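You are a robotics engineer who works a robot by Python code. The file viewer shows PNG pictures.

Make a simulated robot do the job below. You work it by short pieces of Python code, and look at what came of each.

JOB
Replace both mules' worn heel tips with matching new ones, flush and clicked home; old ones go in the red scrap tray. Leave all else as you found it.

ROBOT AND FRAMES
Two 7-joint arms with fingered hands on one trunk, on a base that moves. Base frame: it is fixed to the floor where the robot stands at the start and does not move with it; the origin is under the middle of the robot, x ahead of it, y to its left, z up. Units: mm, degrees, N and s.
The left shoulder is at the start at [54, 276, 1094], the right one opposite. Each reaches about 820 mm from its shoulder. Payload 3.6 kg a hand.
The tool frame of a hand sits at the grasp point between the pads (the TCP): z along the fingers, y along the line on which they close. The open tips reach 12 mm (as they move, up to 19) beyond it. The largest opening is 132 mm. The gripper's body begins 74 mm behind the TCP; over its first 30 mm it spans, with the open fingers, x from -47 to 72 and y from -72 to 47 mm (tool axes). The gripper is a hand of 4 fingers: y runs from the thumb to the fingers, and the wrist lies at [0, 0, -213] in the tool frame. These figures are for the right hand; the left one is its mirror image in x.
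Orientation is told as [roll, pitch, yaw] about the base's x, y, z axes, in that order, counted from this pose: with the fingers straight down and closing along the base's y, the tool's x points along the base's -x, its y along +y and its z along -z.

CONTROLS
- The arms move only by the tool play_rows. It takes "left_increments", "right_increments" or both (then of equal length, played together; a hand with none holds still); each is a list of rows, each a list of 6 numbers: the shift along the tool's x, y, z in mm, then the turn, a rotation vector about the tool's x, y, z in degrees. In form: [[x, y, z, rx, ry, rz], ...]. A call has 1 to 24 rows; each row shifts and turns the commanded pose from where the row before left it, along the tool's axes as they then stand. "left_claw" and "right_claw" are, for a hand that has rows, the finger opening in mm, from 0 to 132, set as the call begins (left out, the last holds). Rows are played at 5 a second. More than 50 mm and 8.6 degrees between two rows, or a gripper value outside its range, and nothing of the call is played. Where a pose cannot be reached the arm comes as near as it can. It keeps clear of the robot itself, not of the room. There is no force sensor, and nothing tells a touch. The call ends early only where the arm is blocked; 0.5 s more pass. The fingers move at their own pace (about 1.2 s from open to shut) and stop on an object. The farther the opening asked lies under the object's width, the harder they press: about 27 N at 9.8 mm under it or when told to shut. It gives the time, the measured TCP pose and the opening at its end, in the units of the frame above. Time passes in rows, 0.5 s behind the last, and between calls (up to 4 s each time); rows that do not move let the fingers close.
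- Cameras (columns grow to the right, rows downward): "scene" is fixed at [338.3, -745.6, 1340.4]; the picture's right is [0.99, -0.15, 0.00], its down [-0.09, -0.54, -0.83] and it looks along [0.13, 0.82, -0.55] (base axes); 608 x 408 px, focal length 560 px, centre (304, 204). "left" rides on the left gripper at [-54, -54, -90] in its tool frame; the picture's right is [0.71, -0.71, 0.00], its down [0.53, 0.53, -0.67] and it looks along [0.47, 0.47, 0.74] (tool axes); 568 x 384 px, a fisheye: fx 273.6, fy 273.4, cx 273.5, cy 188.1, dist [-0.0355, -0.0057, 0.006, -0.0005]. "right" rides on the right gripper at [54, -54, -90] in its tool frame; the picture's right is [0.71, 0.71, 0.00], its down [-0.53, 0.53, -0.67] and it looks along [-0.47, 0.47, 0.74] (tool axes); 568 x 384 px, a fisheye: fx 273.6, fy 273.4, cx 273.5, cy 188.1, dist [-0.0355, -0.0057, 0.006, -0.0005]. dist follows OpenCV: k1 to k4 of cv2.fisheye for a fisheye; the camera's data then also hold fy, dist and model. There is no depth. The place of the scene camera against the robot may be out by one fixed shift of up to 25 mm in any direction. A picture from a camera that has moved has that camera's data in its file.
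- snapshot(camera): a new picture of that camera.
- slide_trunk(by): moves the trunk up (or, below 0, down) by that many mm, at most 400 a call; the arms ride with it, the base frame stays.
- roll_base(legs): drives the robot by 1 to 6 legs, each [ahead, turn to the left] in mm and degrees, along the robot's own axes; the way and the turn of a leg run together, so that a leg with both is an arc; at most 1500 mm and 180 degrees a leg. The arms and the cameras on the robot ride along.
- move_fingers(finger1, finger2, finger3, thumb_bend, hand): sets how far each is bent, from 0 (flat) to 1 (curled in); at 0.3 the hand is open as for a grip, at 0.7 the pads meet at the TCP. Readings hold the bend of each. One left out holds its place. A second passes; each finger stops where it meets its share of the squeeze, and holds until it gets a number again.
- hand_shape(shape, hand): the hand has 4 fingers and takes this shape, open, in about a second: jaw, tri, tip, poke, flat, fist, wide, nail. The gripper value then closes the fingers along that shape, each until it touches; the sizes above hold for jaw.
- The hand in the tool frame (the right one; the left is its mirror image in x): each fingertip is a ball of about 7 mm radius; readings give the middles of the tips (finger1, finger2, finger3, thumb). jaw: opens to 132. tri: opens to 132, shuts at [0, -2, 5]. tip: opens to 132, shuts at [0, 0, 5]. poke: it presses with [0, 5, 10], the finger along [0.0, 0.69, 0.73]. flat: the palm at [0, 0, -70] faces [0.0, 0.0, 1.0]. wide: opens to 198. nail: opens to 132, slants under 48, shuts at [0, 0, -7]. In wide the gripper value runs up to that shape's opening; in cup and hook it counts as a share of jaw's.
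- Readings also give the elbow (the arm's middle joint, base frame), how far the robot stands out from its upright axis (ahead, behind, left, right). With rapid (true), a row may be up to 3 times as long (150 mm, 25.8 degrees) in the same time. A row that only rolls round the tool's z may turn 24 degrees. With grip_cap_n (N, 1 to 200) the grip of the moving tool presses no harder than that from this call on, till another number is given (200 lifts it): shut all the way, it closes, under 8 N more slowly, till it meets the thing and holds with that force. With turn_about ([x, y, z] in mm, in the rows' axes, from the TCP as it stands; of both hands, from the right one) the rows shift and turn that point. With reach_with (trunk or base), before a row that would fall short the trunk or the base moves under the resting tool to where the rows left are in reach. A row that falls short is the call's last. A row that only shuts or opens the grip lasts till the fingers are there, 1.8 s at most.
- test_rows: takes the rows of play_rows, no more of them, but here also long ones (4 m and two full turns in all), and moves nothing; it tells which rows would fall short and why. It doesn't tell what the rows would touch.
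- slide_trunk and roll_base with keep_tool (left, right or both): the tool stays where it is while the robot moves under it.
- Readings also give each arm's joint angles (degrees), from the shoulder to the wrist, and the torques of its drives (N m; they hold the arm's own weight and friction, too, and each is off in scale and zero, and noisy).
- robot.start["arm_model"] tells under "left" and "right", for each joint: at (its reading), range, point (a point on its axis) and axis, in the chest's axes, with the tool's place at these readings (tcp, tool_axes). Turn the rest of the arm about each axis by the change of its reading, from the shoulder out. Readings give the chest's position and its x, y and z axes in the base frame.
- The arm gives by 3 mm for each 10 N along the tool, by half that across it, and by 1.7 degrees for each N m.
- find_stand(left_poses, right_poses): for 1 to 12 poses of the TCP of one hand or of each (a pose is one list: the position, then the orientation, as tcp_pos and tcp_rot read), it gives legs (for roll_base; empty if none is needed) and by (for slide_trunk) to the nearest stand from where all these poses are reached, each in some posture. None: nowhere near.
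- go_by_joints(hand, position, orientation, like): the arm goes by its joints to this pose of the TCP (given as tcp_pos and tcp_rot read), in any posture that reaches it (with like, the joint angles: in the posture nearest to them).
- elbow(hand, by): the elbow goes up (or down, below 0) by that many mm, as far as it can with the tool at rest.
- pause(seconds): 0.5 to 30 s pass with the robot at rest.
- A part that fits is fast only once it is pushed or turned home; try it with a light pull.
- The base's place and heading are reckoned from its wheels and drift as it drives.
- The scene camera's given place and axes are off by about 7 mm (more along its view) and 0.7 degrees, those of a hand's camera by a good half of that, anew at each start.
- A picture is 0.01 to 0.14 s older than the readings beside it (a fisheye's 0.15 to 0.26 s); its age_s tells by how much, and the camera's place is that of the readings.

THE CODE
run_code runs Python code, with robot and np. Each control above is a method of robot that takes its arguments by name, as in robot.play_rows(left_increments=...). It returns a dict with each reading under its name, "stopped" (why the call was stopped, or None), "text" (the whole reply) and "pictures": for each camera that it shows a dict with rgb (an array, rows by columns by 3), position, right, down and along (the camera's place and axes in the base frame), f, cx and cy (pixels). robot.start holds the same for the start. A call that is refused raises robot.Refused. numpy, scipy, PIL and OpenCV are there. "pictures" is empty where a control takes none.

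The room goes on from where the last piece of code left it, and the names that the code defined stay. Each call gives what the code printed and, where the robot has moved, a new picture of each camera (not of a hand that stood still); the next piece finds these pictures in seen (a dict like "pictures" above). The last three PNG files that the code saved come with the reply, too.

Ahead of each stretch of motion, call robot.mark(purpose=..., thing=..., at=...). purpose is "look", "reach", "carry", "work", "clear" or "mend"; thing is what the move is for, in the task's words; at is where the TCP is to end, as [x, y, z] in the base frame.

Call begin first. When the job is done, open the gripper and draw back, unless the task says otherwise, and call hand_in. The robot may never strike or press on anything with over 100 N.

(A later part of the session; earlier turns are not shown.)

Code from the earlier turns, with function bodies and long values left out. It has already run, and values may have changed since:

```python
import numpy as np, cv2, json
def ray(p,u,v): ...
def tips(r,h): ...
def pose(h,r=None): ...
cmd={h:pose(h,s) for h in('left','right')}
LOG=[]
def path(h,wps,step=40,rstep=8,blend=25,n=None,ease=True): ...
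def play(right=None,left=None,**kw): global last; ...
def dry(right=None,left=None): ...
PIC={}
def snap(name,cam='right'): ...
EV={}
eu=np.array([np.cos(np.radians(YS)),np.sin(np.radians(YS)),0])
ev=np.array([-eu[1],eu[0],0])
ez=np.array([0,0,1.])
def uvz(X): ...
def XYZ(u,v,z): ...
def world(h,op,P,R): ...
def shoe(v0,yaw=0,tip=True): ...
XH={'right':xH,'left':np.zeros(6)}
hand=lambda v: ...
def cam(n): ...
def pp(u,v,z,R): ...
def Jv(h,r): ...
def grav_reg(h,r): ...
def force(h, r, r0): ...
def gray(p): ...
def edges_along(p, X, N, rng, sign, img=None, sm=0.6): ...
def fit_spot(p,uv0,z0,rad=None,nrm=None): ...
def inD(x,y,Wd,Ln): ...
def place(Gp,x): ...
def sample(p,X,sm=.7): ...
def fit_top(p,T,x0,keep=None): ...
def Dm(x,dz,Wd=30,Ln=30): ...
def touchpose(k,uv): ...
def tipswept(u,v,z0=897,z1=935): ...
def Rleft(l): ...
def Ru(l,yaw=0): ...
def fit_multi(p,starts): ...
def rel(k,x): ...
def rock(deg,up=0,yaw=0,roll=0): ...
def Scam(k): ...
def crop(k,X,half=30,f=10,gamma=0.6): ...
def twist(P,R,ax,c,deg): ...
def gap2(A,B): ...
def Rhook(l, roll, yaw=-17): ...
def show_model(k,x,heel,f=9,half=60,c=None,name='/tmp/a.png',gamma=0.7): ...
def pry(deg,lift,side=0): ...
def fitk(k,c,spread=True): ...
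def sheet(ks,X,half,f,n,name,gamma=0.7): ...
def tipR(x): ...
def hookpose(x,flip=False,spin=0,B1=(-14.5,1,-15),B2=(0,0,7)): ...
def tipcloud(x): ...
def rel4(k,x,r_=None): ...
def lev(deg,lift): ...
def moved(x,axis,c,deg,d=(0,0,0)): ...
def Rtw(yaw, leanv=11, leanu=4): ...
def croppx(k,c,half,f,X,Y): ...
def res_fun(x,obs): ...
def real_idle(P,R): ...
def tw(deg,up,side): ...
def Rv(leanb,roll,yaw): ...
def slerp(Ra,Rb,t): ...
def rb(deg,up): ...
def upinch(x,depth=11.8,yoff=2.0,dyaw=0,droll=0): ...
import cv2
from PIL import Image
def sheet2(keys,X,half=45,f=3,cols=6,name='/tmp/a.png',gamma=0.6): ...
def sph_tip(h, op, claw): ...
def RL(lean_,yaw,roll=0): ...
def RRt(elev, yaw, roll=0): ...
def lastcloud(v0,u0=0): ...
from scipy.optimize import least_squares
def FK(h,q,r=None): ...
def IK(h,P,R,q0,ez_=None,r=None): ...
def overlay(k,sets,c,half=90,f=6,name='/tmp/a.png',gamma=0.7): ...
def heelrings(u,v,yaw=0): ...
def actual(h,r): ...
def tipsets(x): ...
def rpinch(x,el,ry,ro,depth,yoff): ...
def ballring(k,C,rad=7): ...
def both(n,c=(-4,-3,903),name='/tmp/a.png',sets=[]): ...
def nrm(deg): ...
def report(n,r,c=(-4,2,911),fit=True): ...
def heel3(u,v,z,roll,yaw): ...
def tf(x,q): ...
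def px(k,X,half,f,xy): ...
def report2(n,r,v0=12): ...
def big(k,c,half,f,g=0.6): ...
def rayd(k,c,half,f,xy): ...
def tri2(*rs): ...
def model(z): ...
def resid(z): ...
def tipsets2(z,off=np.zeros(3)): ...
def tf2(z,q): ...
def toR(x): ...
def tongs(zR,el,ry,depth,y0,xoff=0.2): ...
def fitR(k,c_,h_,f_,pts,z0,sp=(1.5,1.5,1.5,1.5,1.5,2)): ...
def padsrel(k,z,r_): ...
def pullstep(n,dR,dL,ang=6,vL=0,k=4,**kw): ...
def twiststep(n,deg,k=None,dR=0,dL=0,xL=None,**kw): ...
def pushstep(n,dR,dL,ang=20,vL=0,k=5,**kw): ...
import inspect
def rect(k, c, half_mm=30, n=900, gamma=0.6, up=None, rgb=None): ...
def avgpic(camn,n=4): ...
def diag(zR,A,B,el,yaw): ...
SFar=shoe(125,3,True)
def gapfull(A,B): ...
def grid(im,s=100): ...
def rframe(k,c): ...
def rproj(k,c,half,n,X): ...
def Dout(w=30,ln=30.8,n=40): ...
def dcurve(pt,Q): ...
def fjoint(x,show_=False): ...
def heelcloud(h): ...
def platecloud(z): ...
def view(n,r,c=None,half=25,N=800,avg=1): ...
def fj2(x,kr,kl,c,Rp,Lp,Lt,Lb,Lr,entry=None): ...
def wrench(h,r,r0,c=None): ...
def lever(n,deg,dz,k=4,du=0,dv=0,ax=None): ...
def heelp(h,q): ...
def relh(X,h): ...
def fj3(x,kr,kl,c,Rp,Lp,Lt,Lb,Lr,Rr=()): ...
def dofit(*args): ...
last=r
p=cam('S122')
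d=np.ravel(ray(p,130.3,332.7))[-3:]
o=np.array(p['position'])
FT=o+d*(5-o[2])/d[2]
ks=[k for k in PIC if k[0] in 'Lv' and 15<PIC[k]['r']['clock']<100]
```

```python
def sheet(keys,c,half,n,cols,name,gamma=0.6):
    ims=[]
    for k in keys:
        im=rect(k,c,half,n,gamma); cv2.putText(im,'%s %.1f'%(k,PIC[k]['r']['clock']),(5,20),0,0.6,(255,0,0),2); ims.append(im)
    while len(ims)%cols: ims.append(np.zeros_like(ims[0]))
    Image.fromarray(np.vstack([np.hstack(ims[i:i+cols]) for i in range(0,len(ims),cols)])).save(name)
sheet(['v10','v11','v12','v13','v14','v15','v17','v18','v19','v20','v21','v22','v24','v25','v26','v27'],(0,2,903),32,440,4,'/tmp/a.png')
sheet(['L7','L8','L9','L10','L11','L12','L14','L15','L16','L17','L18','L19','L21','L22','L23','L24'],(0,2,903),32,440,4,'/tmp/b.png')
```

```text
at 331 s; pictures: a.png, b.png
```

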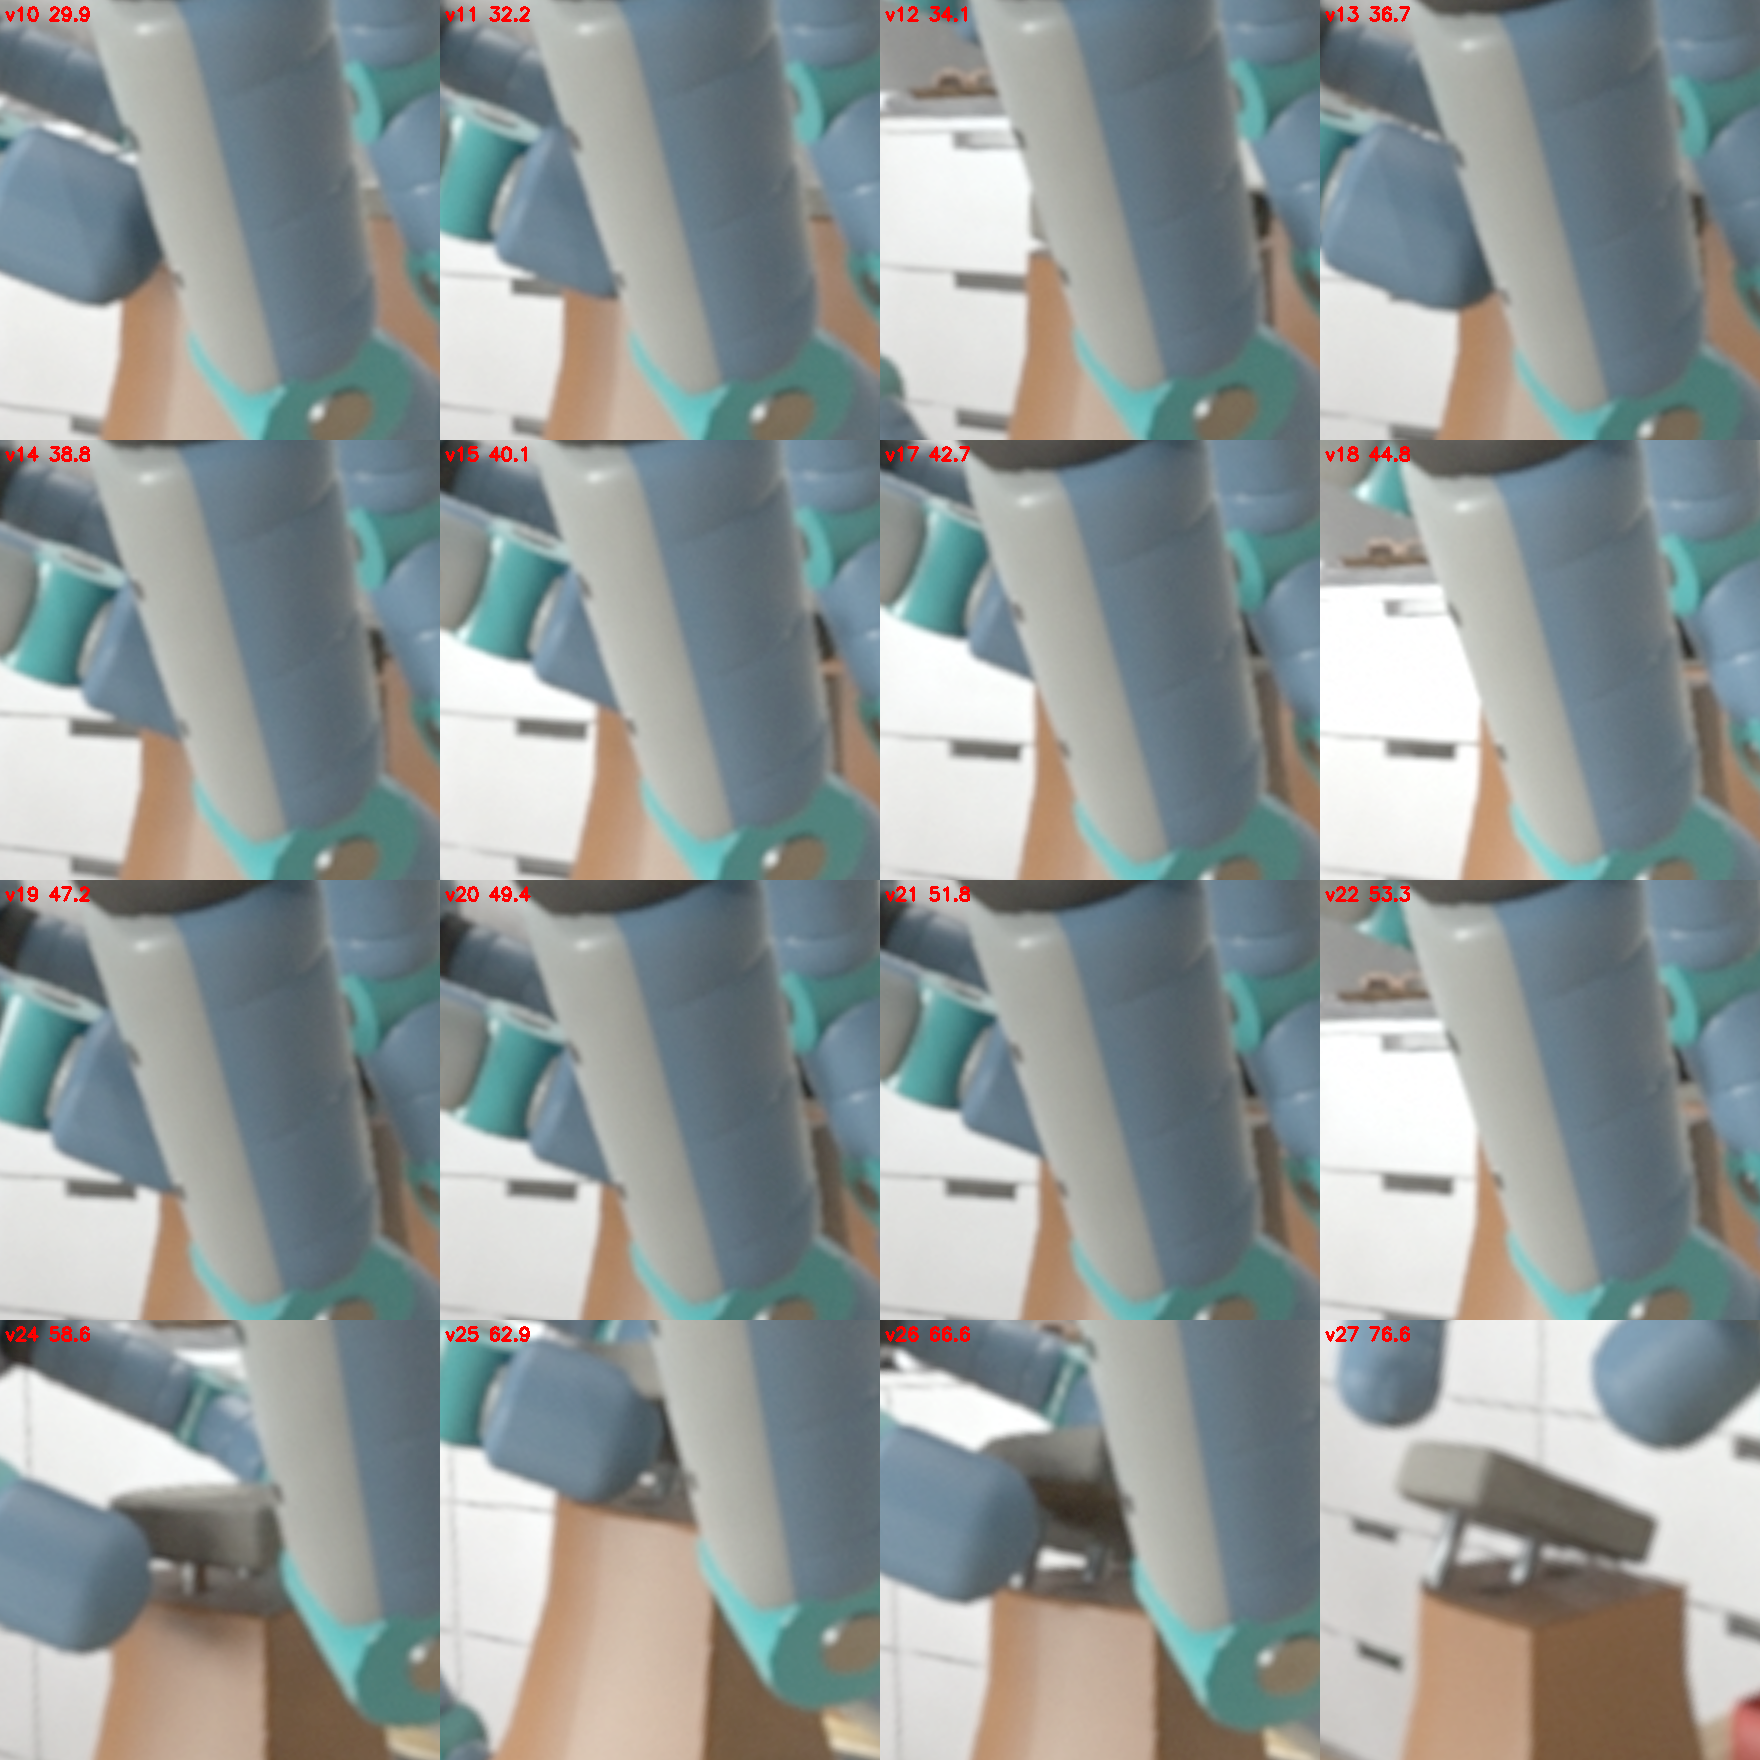

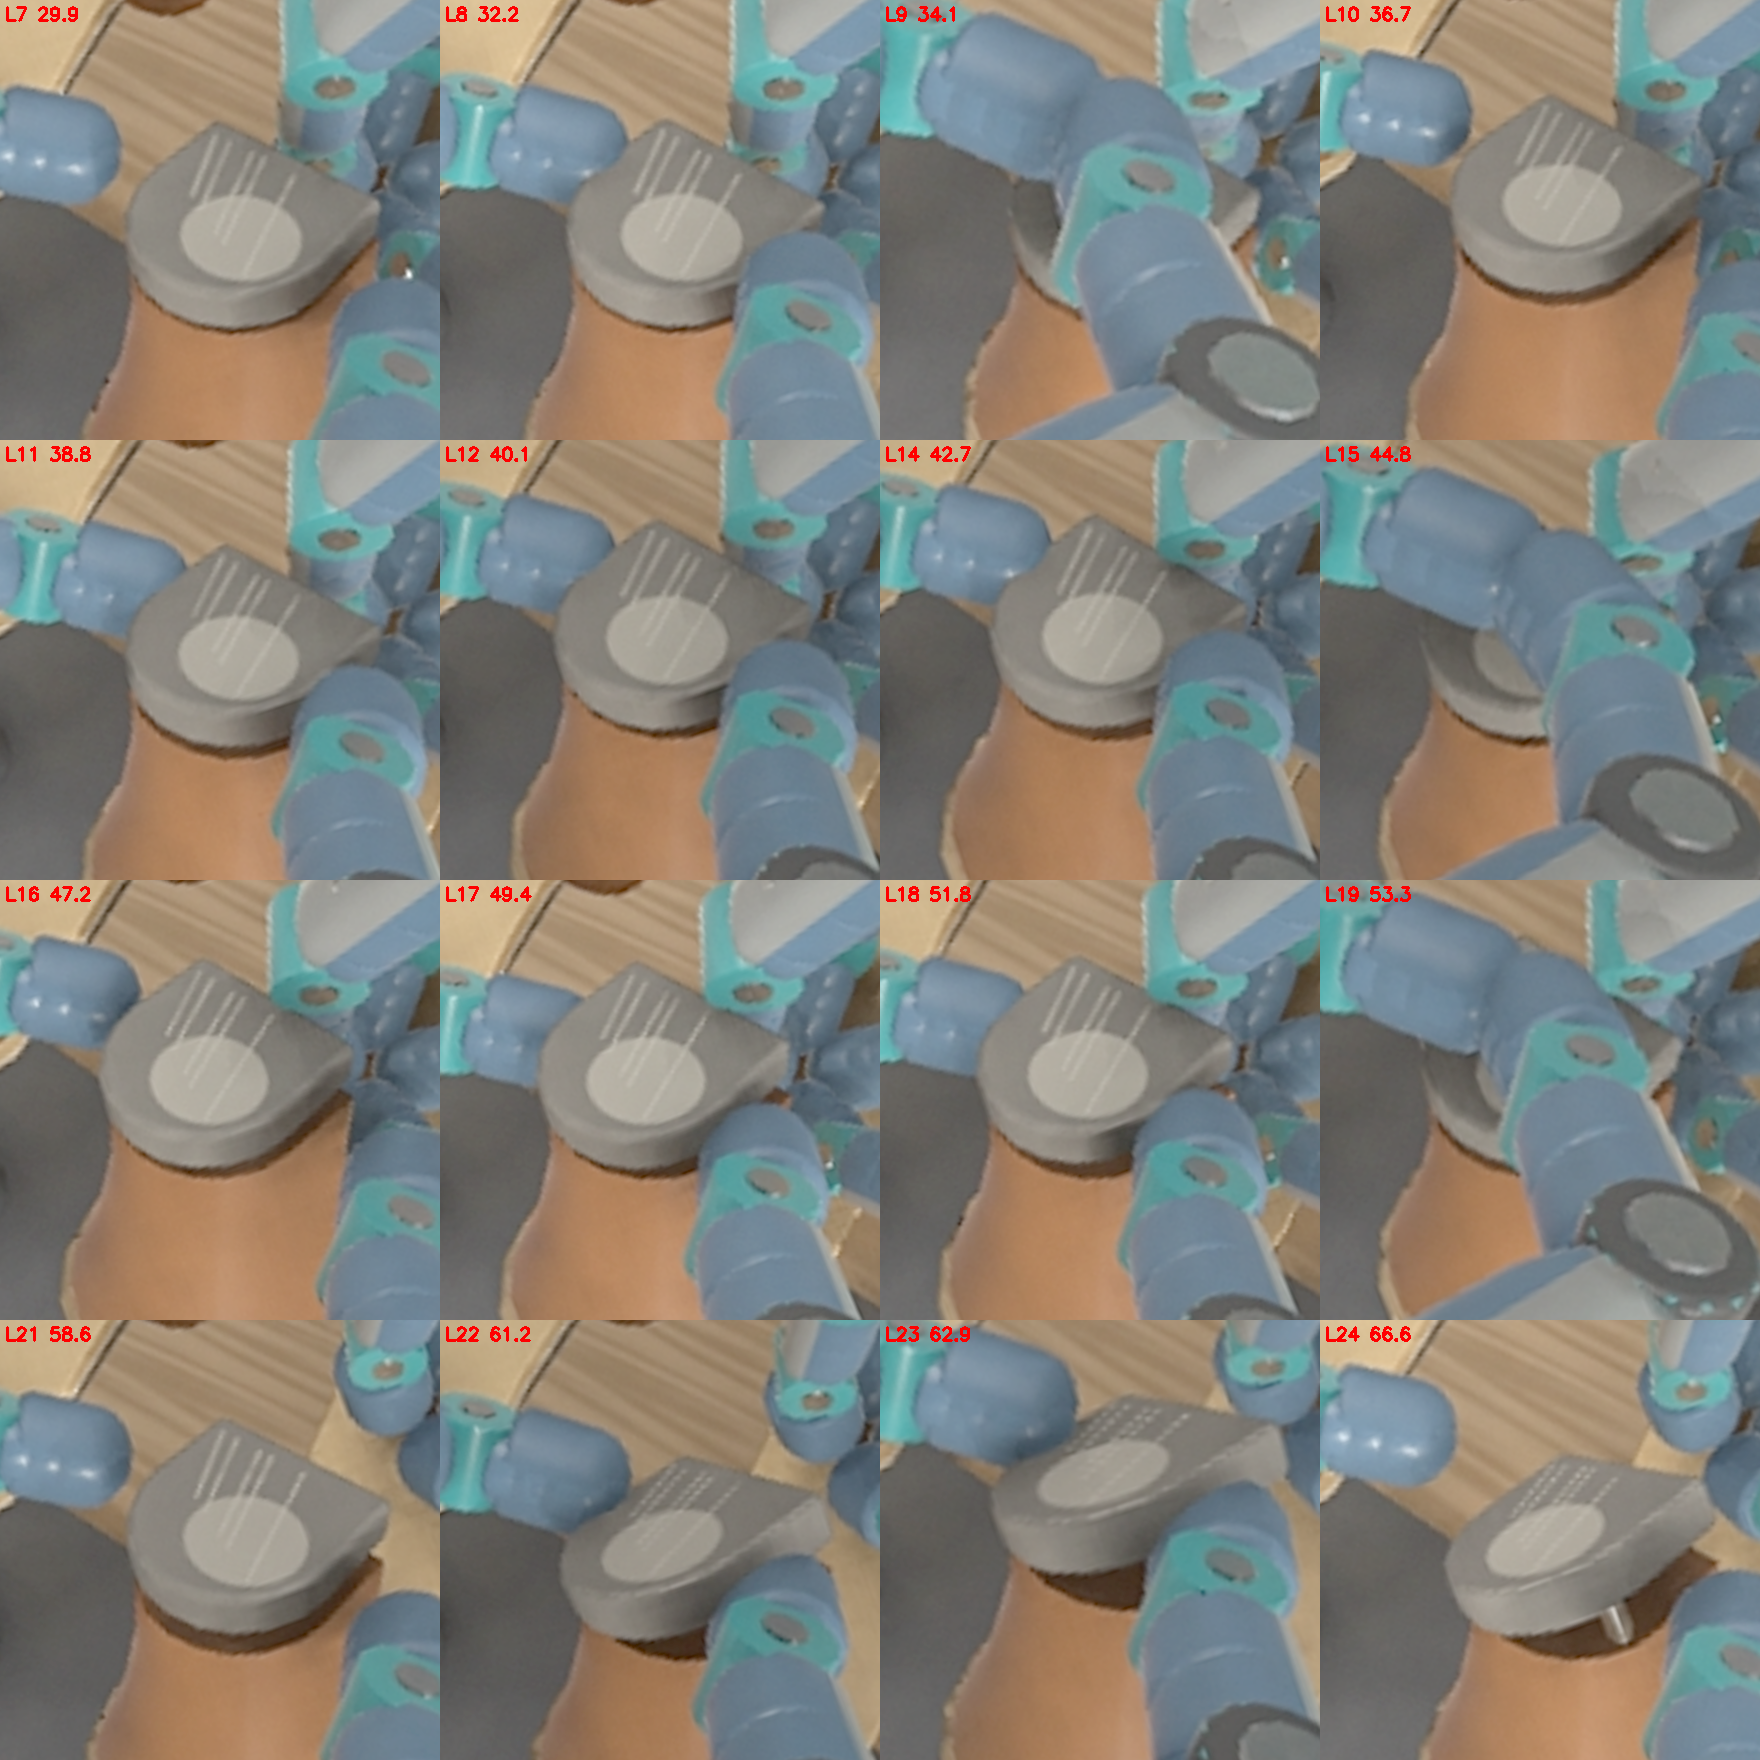

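```python
for i,h in ((3,'right'),(4,'right'),(5,'right'),(6,'right'),(10,'left'),(11,'left'),(12,'left'),(17,'left'),(21,'left'),(51,'left'),(52,'left'),(53,'left'),(54,'left'),(55,'left')):
    q=LOG[i]; print(i,h,q[h+'_opening'],q[h+'_shape'],q[h+'_bend'],q[h+'_fingertips'],np.round([uvz(t) for t in tips(q,h)],1).tolist())
print([ (i,force('left',LOG[i],LOG[50])) for i in (51,52,53,54,55,56)])
```

```text
3 right 48.2 jaw [0.55, 0.55, 0.55, 0.55] [[30.9, -0.1, 5.2], [-0.4, 31.1, 4.7], [-30.6, -0.4, 5.8], [-0.3, -30.0, 4.7]] [[-1.7, -29.7, 896.2], [-32.9, 1.6, 896.9], [-1.4, 31.8, 895.8], [28.2, 1.5, 896.7]]
4 right 32.4 jaw [0.62, 0.64, 0.64, 0.6] [[21.0, 0.1, 4.0], [0.6, 17.6, 3.0], [-17.8, 0.2, 2.9], [0.1, -21.4, 3.6]] [[-1.9, -19.8, 897.1], [-19.3, 0.6, 898.2], [-1.9, 19.0, 898.2], [19.7, 1.1, 897.4]]
5 right 32.5 jaw [0.62, 0.64, 0.64, 0.6] [[20.1, 0.5, 4.0], [0.6, 17.6, 3.0], [-17.8, 0.2, 2.9], [0.1, -21.4, 3.6]] [[-2.3, -19.4, 915.7], [-19.5, 0.1, 916.8], [-2.1, 18.5, 916.8], [19.5, 0.7, 916.0]]
6 right 33.0 jaw [0.63, 0.64, 0.64, 0.6] [[20.1, 0.5, 4.0], [0.6, 17.6, 3.0], [-17.8, 0.2, 2.9], [0.0, -20.0, 3.9]] [[-1.8, -19.2, 898.2], [-18.9, 0.3, 899.3], [-1.5, 18.7, 899.5], [18.7, 0.9, 898.4]]
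10 left 55.3 jaw [0.53, 0.53, 0.53, 0.53] [[-35.8, -0.1, 3.9], [0.0, 34.2, 5.5], [35.6, -0.1, 4.8], [-0.1, -34.4, 5.2]] [[28.0, 0.1, 921.7], [-0.5, 34.5, 900.1], [-30.2, 0.3, 880.3], [-0.6, -34.1, 900.1]]
11 left 22.1 fingers [0.53, 0.58, 0.49, 0.67] [[-35.8, -0.1, 3.9], [0.2, 26.4, 5.8], [40.7, -0.1, 5.3], [-0.1, -13.4, 5.6]] [[29.9, 0.0, 938.7], [1.5, 26.6, 916.8], [-32.2, 0.2, 894.1], [1.5, -13.2, 917.0]]
12 left 21.8 fingers [0.53, 0.58, 0.49, 0.67] [[-35.8, -0.1, 3.9], [-0.1, 27.0, 6.7], [40.7, -0.1, 5.3], [-0.1, -13.4, 5.6]] [[29.1, -6.6, 921.9], [1.4, 20.6, 899.3], [-32.9, -6.3, 877.0], [0.8, -19.8, 900.0]]
17 left 28.2 tip [0.15, 0.63, 0.12, 0.61] [[-88.8, -0.5, -1.6], [0.5, 18.2, 5.0], [89.5, 0.0, -3.9], [-1.0, -20.0, 3.2]] [[35.1, 0.4, 983.8], [3.2, 19.3, 900.2], [-42.7, 1.4, 823.3], [2.1, -18.9, 902.2]]
21 left 27.0 tip [0.14, 0.62, 0.13, 0.62] [[-89.3, -0.1, -3.7], [0.3, 20.3, 5.2], [89.7, -0.3, -4.5], [-0.1, -17.9, 4.8]] [[35.0, 0.9, 985.5], [5.3, 21.6, 900.6], [-41.3, 1.2, 823.6], [5.0, -16.6, 901.0]]
51 left 27.6 tip [0.14, 0.64, 0.17, 0.62] [[-88.1, 0.7, -3.6], [0.8, 18.4, 4.0], [83.8, -0.4, 0.1], [-0.2, -17.5, 3.4]] [[-24.7, -71.0, 942.7], [16.6, -0.7, 902.4], [20.3, 77.0, 867.6], [-18.2, 5.9, 896.4]]
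52 left 31.5 fingers [0.47, 0.64, 0.33, 0.62] [[-42.1, 0.2, 10.6], [0.8, 18.4, 4.0], [65.6, 0.1, 10.1], [-0.5, -19.0, 3.5]] [[-11.5, -37.1, 910.9], [16.8, -0.5, 902.4], [17.1, 56.7, 866.4], [-19.4, 6.1, 896.1]]
53 left 31.4 fingers [0.47, 0.63, 0.33, 0.62] [[-42.1, 0.2, 10.6], [0.1, 18.0, 3.4], [65.6, 0.1, 10.1], [-0.5, -19.0, 3.5]] [[-10.3, -33.1, 915.2], [17.5, 3.1, 907.5], [18.5, 60.7, 870.9], [-18.2, 10.2, 900.5]]
54 left 31.2 fingers [0.47, 0.62, 0.33, 0.62] [[-42.1, 0.2, 10.6], [-0.4, 19.9, 6.3], [65.6, 0.1, 10.1], [-0.3, -18.3, 3.6]] [[-10.9, -31.6, 922.1], [18.7, 2.6, 912.4], [17.6, 62.4, 878.0], [-18.1, 11.7, 907.6]]
55 left 19.2 fingers [0.56, 0.62, 0.33, 0.62] [[-29.2, -0.3, 6.5], [-0.4, 19.9, 6.3], [65.6, 0.1, 10.1], [-0.3, -18.3, 3.6]] [[-8.6, -18.8, 922.2], [18.4, 2.3, 914.3], [17.1, 62.1, 879.9], [-18.5, 11.3, 909.5]]
[(51, array([-2.6,  2.5,  7.2])), (52, array([-2.1,  1.9,  8.5])), (53, array([-4.1,  2.9, 17.5])), (54, array([-4.3,  0.1, 19.6])), (55, array([-3.1, -2.2, 19.9])), (56, array([-2.5, -2.3, 17.9]))]
at 331 s; pictures: none, as the robot has not moved
```

```python
import itertools
def Rdown(az):  # fingers straight down, tool y (thumb->finger2) at azimuth az in the stand frame
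    y=eu*np.cos(np.radians(az))+ev*np.sin(np.radians(az)); z=-ez
    return np.c_[np.cross(y,z),y,z]
HF=np.array([-0.5,125.])
res=[]
for hold,pull in (('left','right'),('right','left')):
  for lean,yaw,zh in itertools.product((55,60,70,80),(-30,-15,0,15,30),(858,864)):
    Rh=RL(lean,yaw); Ph=np.array(pp(HF[0]+1,HF[1],zh,Rh)[:3])
    Wh=world(hold,[178,36,178,36],Ph,Rh)
    tab=(Wh[:,2]-Wh[:,3]).min()
    for az in range(0,360,45):
        Rp_=Rdown(az); op=[26]*4 if az%90==0 else [32]*4
        Wp=np.vstack([world(pull,op,XYZ(HF[0]+(2 if az%90 else 0),HF[1],905.5+dz),Rp_) for dz in (0,12)])
        g=gap2(Wh,Wp); res.append((g[0],hold,lean,yaw,zh,az,g[1],round(tab)))
for hold in ('left','right'):
    rr=sorted([x for x in res if x[1]==hold],reverse=True)
    print(hold,rr[:10]); print([x for x in rr if x[2]<=60][:8]); print([x for x in rr if x[5]%90==0][:6])
```

```text
left [(5.4, 'left', 80, 0, 864, 315, 7, 764), (5.4, 'left', 80, 0, 864, 225, 7, 764), (5.4, 'left', 80, 0, 864, 135, 7, 764), (5.4, 'left', 80, 0, 864, 45, 7, 764), (3.9, 'left', 70, 0, 864, 315, 4, 771), (3.9, 'left', 70, 0, 864, 225, 4, 771), (3.9, 'left', 70, 0, 864, 135, 4, 771), (3.9, 'left', 70, 0, 864, 45, 4, 771), (3.8, 'left', 60, 0, 864, 315, 3, 779), (3.8, 'left', 60, 0, 864, 225, 3, 779)]
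[(3.8, 'left', 60, 0, 864, 315, 3, 779), (3.8, 'left', 60, 0, 864, 225, 3, 779), (3.8, 'left', 60, 0, 864, 135, 3, 779), (3.8, 'left', 60, 0, 864, 45, 3, 779), (1.7, 'left', 60, 0, 858, 315, 3, 773), (1.7, 'left', 60, 0, 858, 225, 3, 773), (1.7, 'left', 60, 0, 858, 135, 3, 773), (1.7, 'left', 60, 0, 858, 45, 3, 773)]
[(-3.2, 'left', 80, 30, 864, 270, 6, 764), (-3.2, 'left', 80, 30, 864, 180, 6, 764), (-3.2, 'left', 80, 30, 864, 90, 6, 764), (-3.2, 'left', 80, 30, 864, 0, 6, 764), (-3.2, 'left', 80, -30, 864, 270, 6, 764), (-3.2, 'left', 80, -30, 864, 180, 6, 764)]
right [(5.4, 'right', 80, 0, 864, 315, 37, 764), (5.4, 'right', 80, 0, 864, 225, 37, 764), (5.4, 'right', 80, 0, 864, 135, 37, 764), (5.4, 'right', 80, 0, 864, 45, 37, 764), (4.1, 'right', 55, 0, 864, 225, 32, 785), (4.1, 'right', 55, 0, 864, 135, 32, 785), (4.1, 'right', 55, 0, 864, 45, 32, 785), (3.9, 'right', 70, 0, 864, 315, 34, 771), (3.9, 'right', 70, 0, 864, 225, 34, 771), (3.9, 'right', 70, 0, 864, 135, 34, 771)]
[(4.1, 'right', 55, 0, 864, 225, 32, 785), (4.1, 'right', 55, 0, 864, 135, 32, 785), (4.1, 'right', 55, 0, 864, 45, 32, 785), (3.8, 'right', 60, 0, 864, 315, 33, 779), (3.8, 'right', 60, 0, 864, 225, 33, 779), (3.8, 'right', 60, 0, 864, 135, 33, 779), (3.8, 'right', 60, 0, 864, 45, 33, 779), (3.0, 'right', 55, 0, 864, 315, 76, 785)]
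[(-3.2, 'right', 80, 30, 864, 270, 36, 764), (-3.2, 'right', 80, 30, 864, 180, 36, 764), (-3.2, 'right', 80, 30, 864, 90, 36, 764), (-3.2, 'right', 80, 30, 864, 0, 36, 764), (-3.2, 'right', 80, -30, 864, 270, 36, 764), (-3.2, 'right', 80, -30, 864, 180, 36, 764)]
at 331 s; pictures: none, as the robot has not moved
```

```python
C9=(-5,-19,895)
a=rect('v122',C9,25,1000,0.6,rgb=avgpic('right',3)); b=rect('L122',C9,25,1000,0.6,rgb=avgpic('left',3))
Image.fromarray(grid(a)).save('/tmp/a.png'); Image.fromarray(grid(b)).save('/tmp/b.png')
s0=np.array(robot.start['pictures']['scene']['rgb'])
cr=lambda im: np.array(Image.fromarray(im[165:345,275:515]).resize((960,720),Image.LANCZOS))
Image.fromarray(np.hstack([cr(s0),cr(cam('s122')['rgb'])])).save('/tmp/c.png')
```

```text
at 331 s; pictures: a.png, b.png, c.png
```

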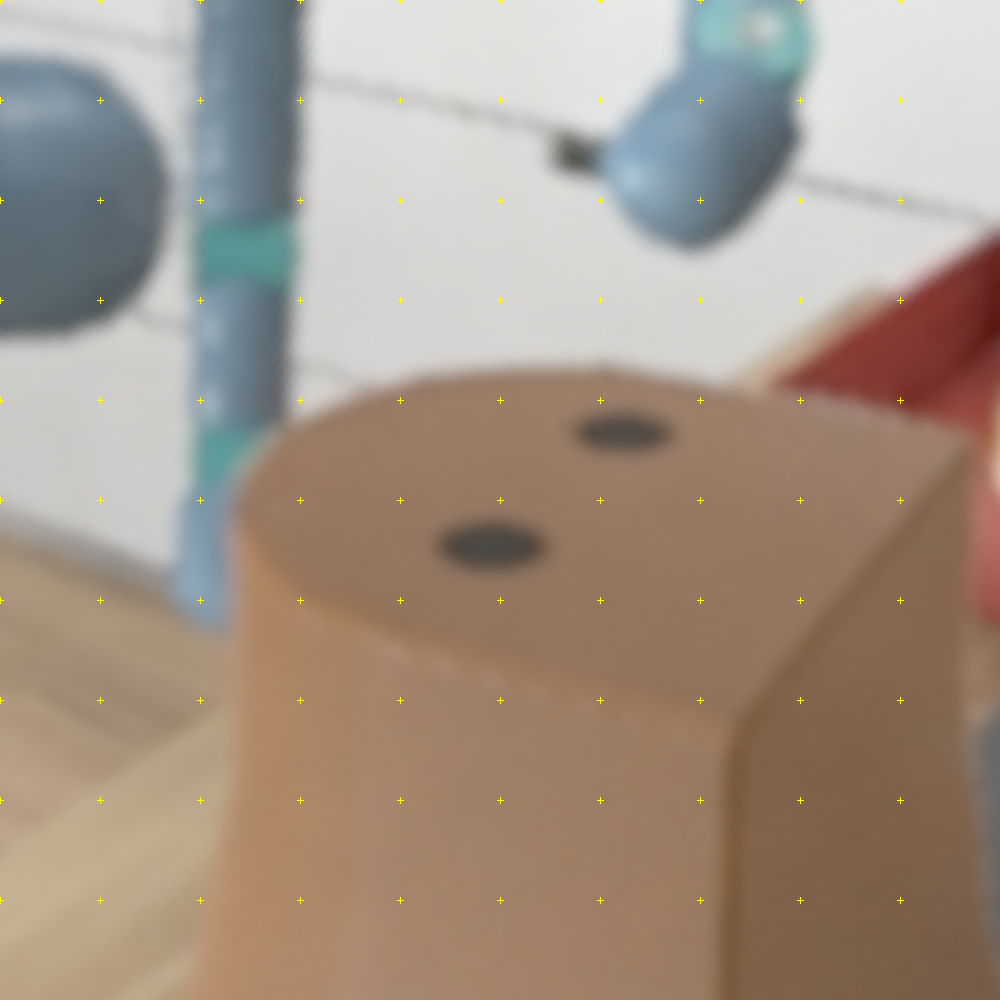

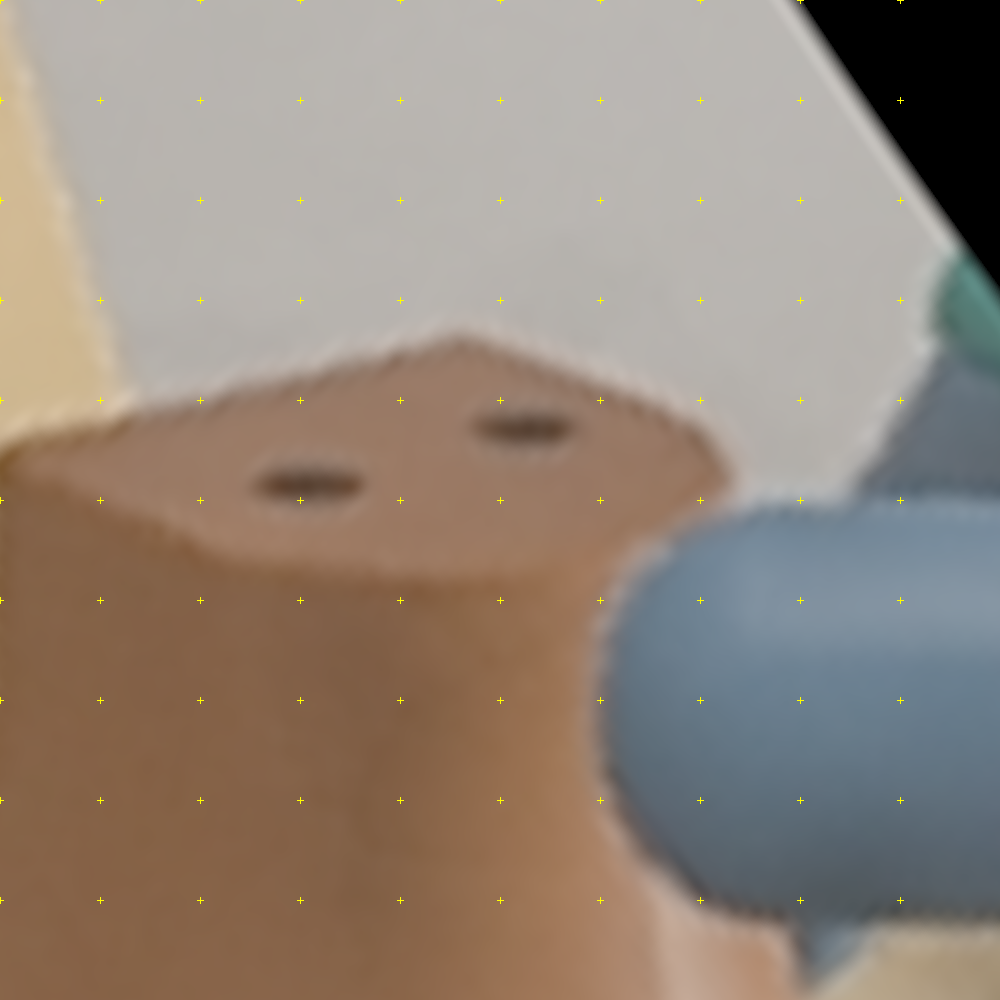

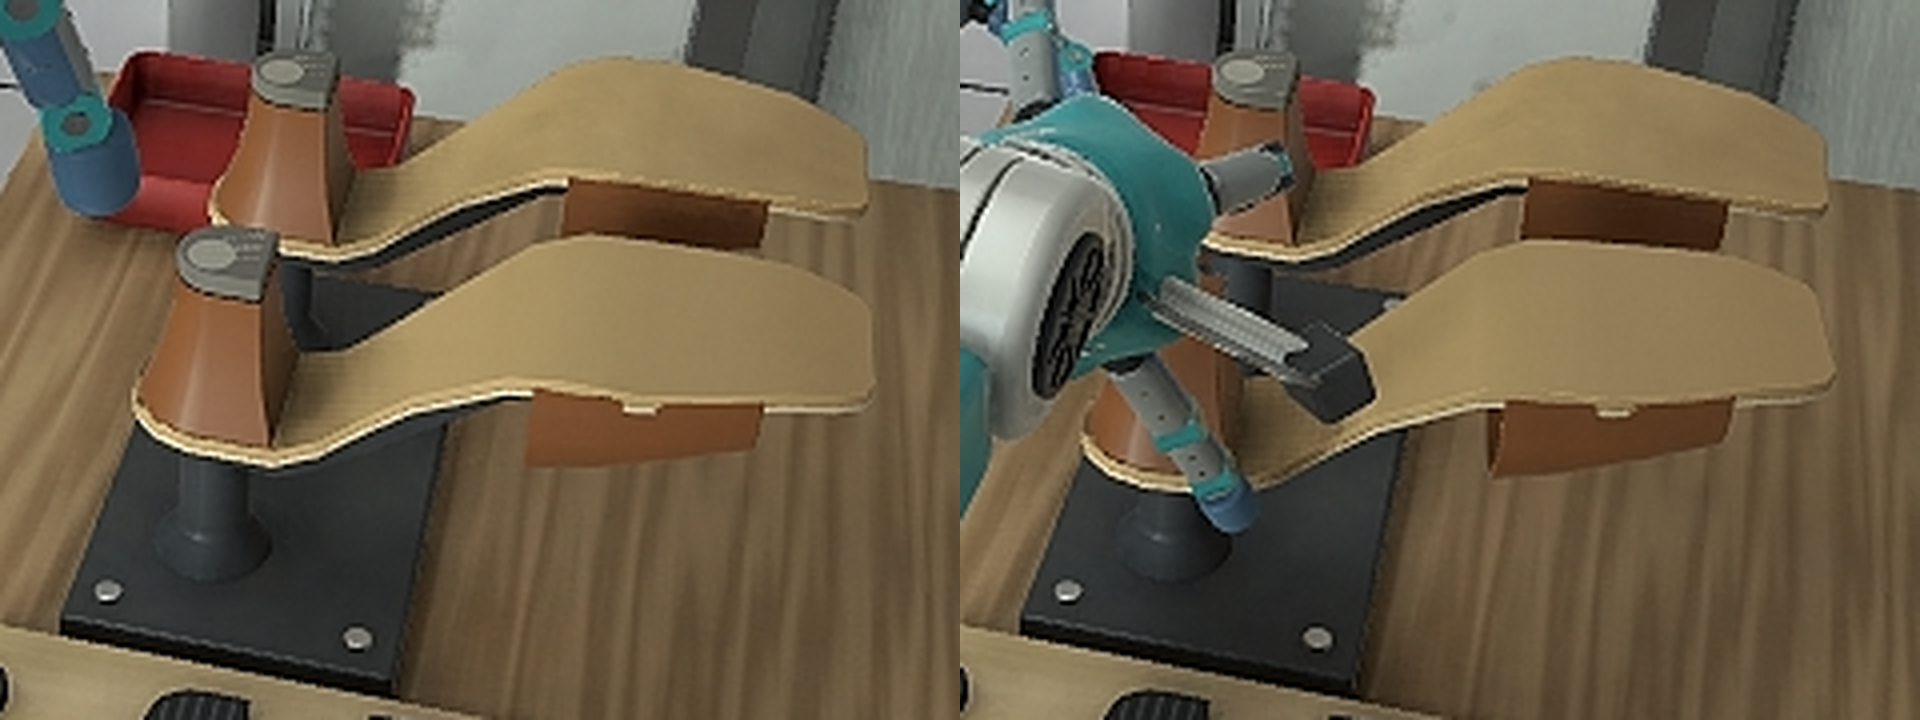

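```python
def fitheel(obs,h0,free_off=True,prior_off=(2.5,2.5,-0.4),pr=True):
    # obs: list of (key,centre,half,dict of points,rim points)
    def f(x):
        h=x[:6]; hw,hf,sp,ho=x[9:13]; e=[]
        M=dict(hff=(hf,hw,0),hnf=(hf,-hw,0),fh=(ho,sp,0),nh=(ho,-sp,0))
        HO=Dout(2*hw,2*hf); RX=heelp(h,np.c_[HO,np.zeros(len(HO))])
        for k,c,half,D,rim in obs:
            off=(x[6]*eu+x[7]*ev+x[8]*ez) if k[0]=='L' else 0
            pf=lambda X: rproj(k,c,half,1000,X+off)
            for nm,xy in D.items(): e+=list((pf(heelp(h,M[nm]))[0]-xy)*half/25/(4 if nm[1]=='h' else 7))
            for pt in rim: e.append(dcurve(np.array(pt,float),pf(RX))*half/25/8)
        return np.r_[e,(h[2]-895.7)/1,(x[6:9]-prior_off)/1.5,(hw-15.7)/.7,(hf-15.7)/.7,(sp-7.5)/.7,ho/1,h[4:6]/2]
    s=least_squares(f,np.r_[h0,prior_off,15.7,15.7,7.5,0])
    if pr: print('heel u v z yaw roll pitch',s.x[:6].round(1),'Loff',s.x[6:9].round(1),'dims',s.x[9:].round(2),'rms',np.sqrt(np.mean(s.fun**2)).round(2))
    return s.x
x=fitheel([('v122',C9,25,dict(fh=(622,433),nh=(492,546),hff=(972,435),hnf=(735,722)),((400,380),(236,510),(300,600),(500,668))),
           ('L122',C9,25,dict(fh=(308,485),nh=(525,429),hff=(0,445),hnf=(460,335)),((210,553),(400,577),(735,480)))],[-5,-19,896,9,0,0])
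hN=x[:6].copy()
```

```text
heel u v z yaw roll pitch [ -1.6 -19.1 896.7   7.2  -0.3  -0.4] Loff [ 2.   1.4 -0.9] dims [15.6  15.96  7.02  0.27] rms 0.62
at 331 s; pictures: none, as the robot has not moved
```

```python
def shoeat(h,tip=False):
    Q=shoe(0,h[3],tip); Q[:,:3]+=h[0]*eu+h[1]*ev; return Q
SN=shoeat(hN); WLa=actual('left',last)
P,R=pose('right',last)
for o in (132,):
    Wr=world('right',[o]*4,P,R); print(gap2(Wr,SN),gap2(Wr,WLa))
Rj=Rdown(180+hN[3]); Pj=XYZ(hN[0],hN[1],893.5)
sr=path('right',[[*XYZ(-8,-24,935),slerp(cmd['right'][1],Rj,.55)],[*XYZ(hN[0],hN[1],928),Rj],[*XYZ(hN[0],hN[1],915),Rj]],step=20,rstep=7.5,blend=8)
print(len(sr))
for i,(P_,R_) in enumerate(sr):
    o=max(54,132-22*i); Wr=world('right',[o]*4,P_,R_); print(uvz(P_).round(),o,gap2(Wr,SN)[0],gap2(Wr,WLa)[0])
print(dry(right=sr))
```

```text
(-5.3, 14, 1890, [20.0, -37.0, 861.0]) (11.7, 44, 14, [-68.0, 48.0, 965.0])
11
[-15.  -9. 916.] 132 -2.8 11.5
[-13. -13. 920.] 110 3.5 20.9
[-12. -16. 924.] 88 6.3 32.2
[-10. -19. 928.] 66 7.4 42.4
[ -9. -22. 932.] 54 14.0 47.1
[ -7. -24. 934.] 54 19.9 46.6
[ -6. -22. 933.] 54 21.5 43.8
[ -4. -21. 931.] 54 23.0 41.9
[ -3. -20. 929.] 54 24.5 41.8
[ -2. -19. 923.] 54 21.9 42.9
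[ -2. -19. 915.] 54 16.4 43.7
True
at 331 s; pictures: scene
```

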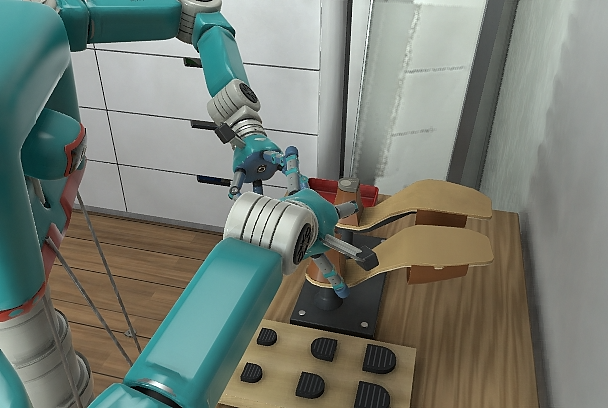

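```python
sr=path('right',[[*XYZ(-8,-24,932),slerp(cmd['right'][1],Rj,.55)],[*XYZ(hN[0],hN[1],926),Rj]],step=20,rstep=7.8,blend=8)
g=[(gap2(world('right',[178,48,178,48],*q),SN)[0],gap2(world('right',[178,48,178,48],*q),WLa)[0],gap2(world('right',[178,48,178,48],*q),SFar)[0]) for q in sr]; print(len(sr),np.min(g,0))
assert np.min(g)>3
robot.mark(purpose='mend',thing='near mule, shifted on its last: reach for its heel',at=sr[-1][0].round(1).tolist())
r=play(right=sr)
r=robot.hand_shape(shape='jaw',hand='right'); last=r; LOG.append(r)
snap('v123','right'); snap('L123','left')
C9=(-2,-19,896)
Image.fromarray(grid(rect('v123',C9,25,1000,0.6,rgb=avgpic('right',3)))).save('/tmp/a.png')
```

```text
10 [13.2 13.9 39.4]
t 333.7 stopped None
right pos [483.8, -145.7, 927.5] rot [-0.3, 0.3, 73.0] open 48.9 cmd [ 484.1 -146.1  926. ]
  tips [[96.3, 0.0, -9.1], [0.1, 31.1, 4.9], [-95.8, -0.5, -9.1], [0.1, -31.5, 4.4]] bend [0.05, 0.55, 0.05, 0.55]
  q [84.3, 44.0, -60.1, 94.4, -90.0, 100.5, 84.1] tq [10.15, 5.07, 5.03, -0.39, -0.15, -0.1, -0.03] elbow [344.6, -393.8, 1091.7]
at 335 s; pictures: scene, right, a.png
```

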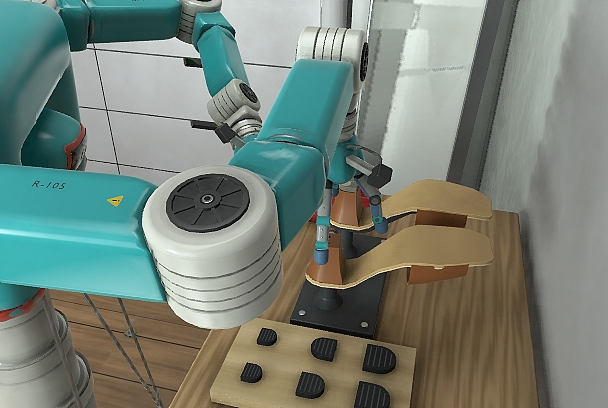

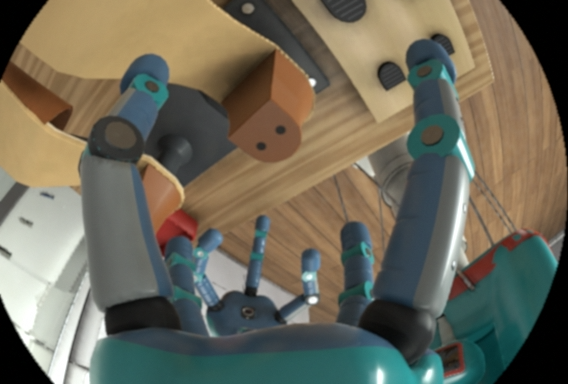

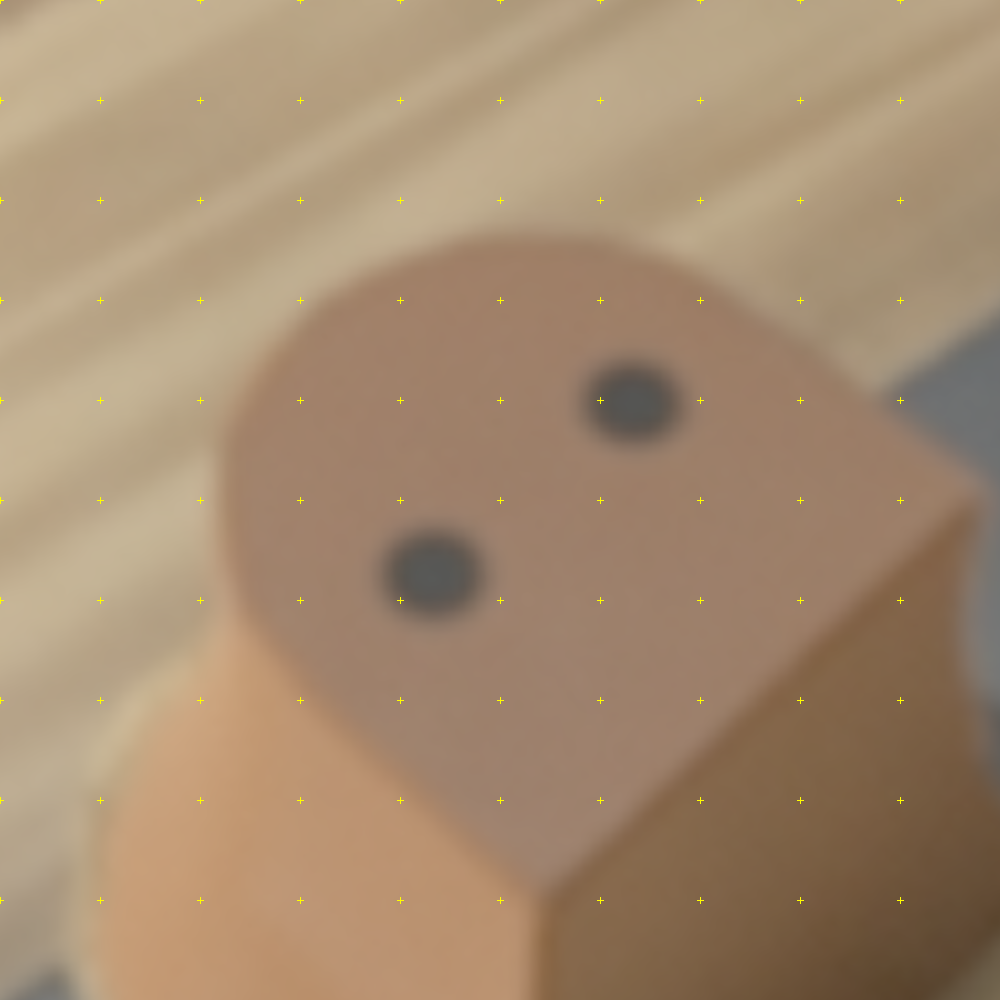

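```python
o123=('v123',(-2,-19,896),25,dict(fh=(632,403),nh=(432,575),hff=(985,488),hnf=(540,893)),((215,480),(300,318),(520,230),(700,280),(850,378),(240,620),(400,780)))
C0=(-5,-19,895)
o122=[('v122',C0,25,dict(fh=(622,433),nh=(492,546),hff=(972,435),hnf=(735,722)),((400,380),(236,510),(300,600),(500,668))),
           ('L122',C0,25,dict(fh=(308,485),nh=(525,429),hff=(0,445),hnf=(460,335)),((210,553),(400,577),(735,480)))]
x=fitheel([o123],hN); x=fitheel([o123,o122[1]],hN); x=fitheel([o123]+o122,hN)
print(XH, EV.keys())
```

```text
heel u v z yaw roll pitch [ -1.7 -17.1 895.8   7.   -0.9  -1.1] Loff [ 2.5  2.5 -0.4] dims [15.96 16.    7.2   0.12] rms 0.42
heel u v z yaw roll pitch [ -1.5 -17.5 896.5   7.3  -0.4  -0.8] Loff [ 1.8 -0.2 -0.8] dims [15.7  15.94  7.08  0.28] rms 0.69
heel u v z yaw roll pitch [ -2.2 -17.2 895.6   7.   -0.   -0.6] Loff [ 2.6 -0.4  0.2] dims [15.82 16.04  7.1   0.14] rms 1.0
{'right': array([ 0.41427777,  2.25138078,  1.94375532,  0.05175978, -0.07861195, -0.1437889 ]), 'left': array([ 2.13832648,  2.62519426,  1.27376994, -0.42211786,  0.36976563,  0.00327967])} dict_keys(['L1', 'v0', 'v1', 'v2', 'v3', 'v4', 'v7', 'L6'])
at 335 s; pictures: none, as the robot has not moved
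```

```python
hN=np.array([-1.7,-17.3,895.8,7,0,0.])
Rj=Rdown(187); Pj=XYZ(-1.7,-17.3,892)
robot.mark(purpose='mend',thing='near mule: take its heel',at=Pj.round(1).tolist())
sr=[cmd['right']]+path('right',[[*Pj,Rj]],step=10)
r=play(right=sr,right_claw=48)
r=play(right=[cmd['right']]*2,right_claw=24,grip_cap_n=8)
print(np.round([uvz(t) for t in tips(r,'right')],1))
snap('v124','right'); Image.fromarray(grid(rect('v124',(-2,-17,896),25,1000,0.6))).save('/tmp/a.png')
```

```text
t 337.8 stopped None
right pos [484.2, -143.9, 892.4] rot [-0.3, 0.3, 73.1] open 49.5 cmd [ 484.7 -144.4  892. ]
  tips [[31.4, -0.4, 4.5], [-0.1, 30.1, 5.2], [-30.5, -0.2, 5.3], [-0.7, -30.6, 5.0]] bend [0.56, 0.56, 0.56, 0.55]
  q [81.3, 43.3, -61.9, 94.9, -93.0, 97.5, 84.0] tq [10.23, 5.07, 5.01, -0.2, -0.13, -0.07, -0.03] elbow [343.8, -393.9, 1070.9]
t 339.6 stopped None
right pos [483.9, -144.2, 893.1] rot [-0.3, 0.2, 73.1] open 33.8 cmd [ 484.7 -144.4  892. ]
  tips [[20.6, -0.2, 4.4], [-0.2, 21.4, 4.5], [-19.7, 0.6, 3.5], [0.9, -20.5, 3.6]] bend [0.62, 0.62, 0.62, 0.6]
  q [81.4, 43.3, -61.9, 94.9, -92.9, 97.6, 84.0] tq [10.94, 5.98, 5.4, -0.38, 0.02, -0.04, -0.04] elbow [343.8, -393.9, 1070.9]
[[  0.2 -37.9 888.8]
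 [-23.8 -19.9 888.5]
 [ -5.5   2.  889.5]
 [ 17.9 -15.8 889.6]]
at 340 s; pictures: scene, right, a.png
```

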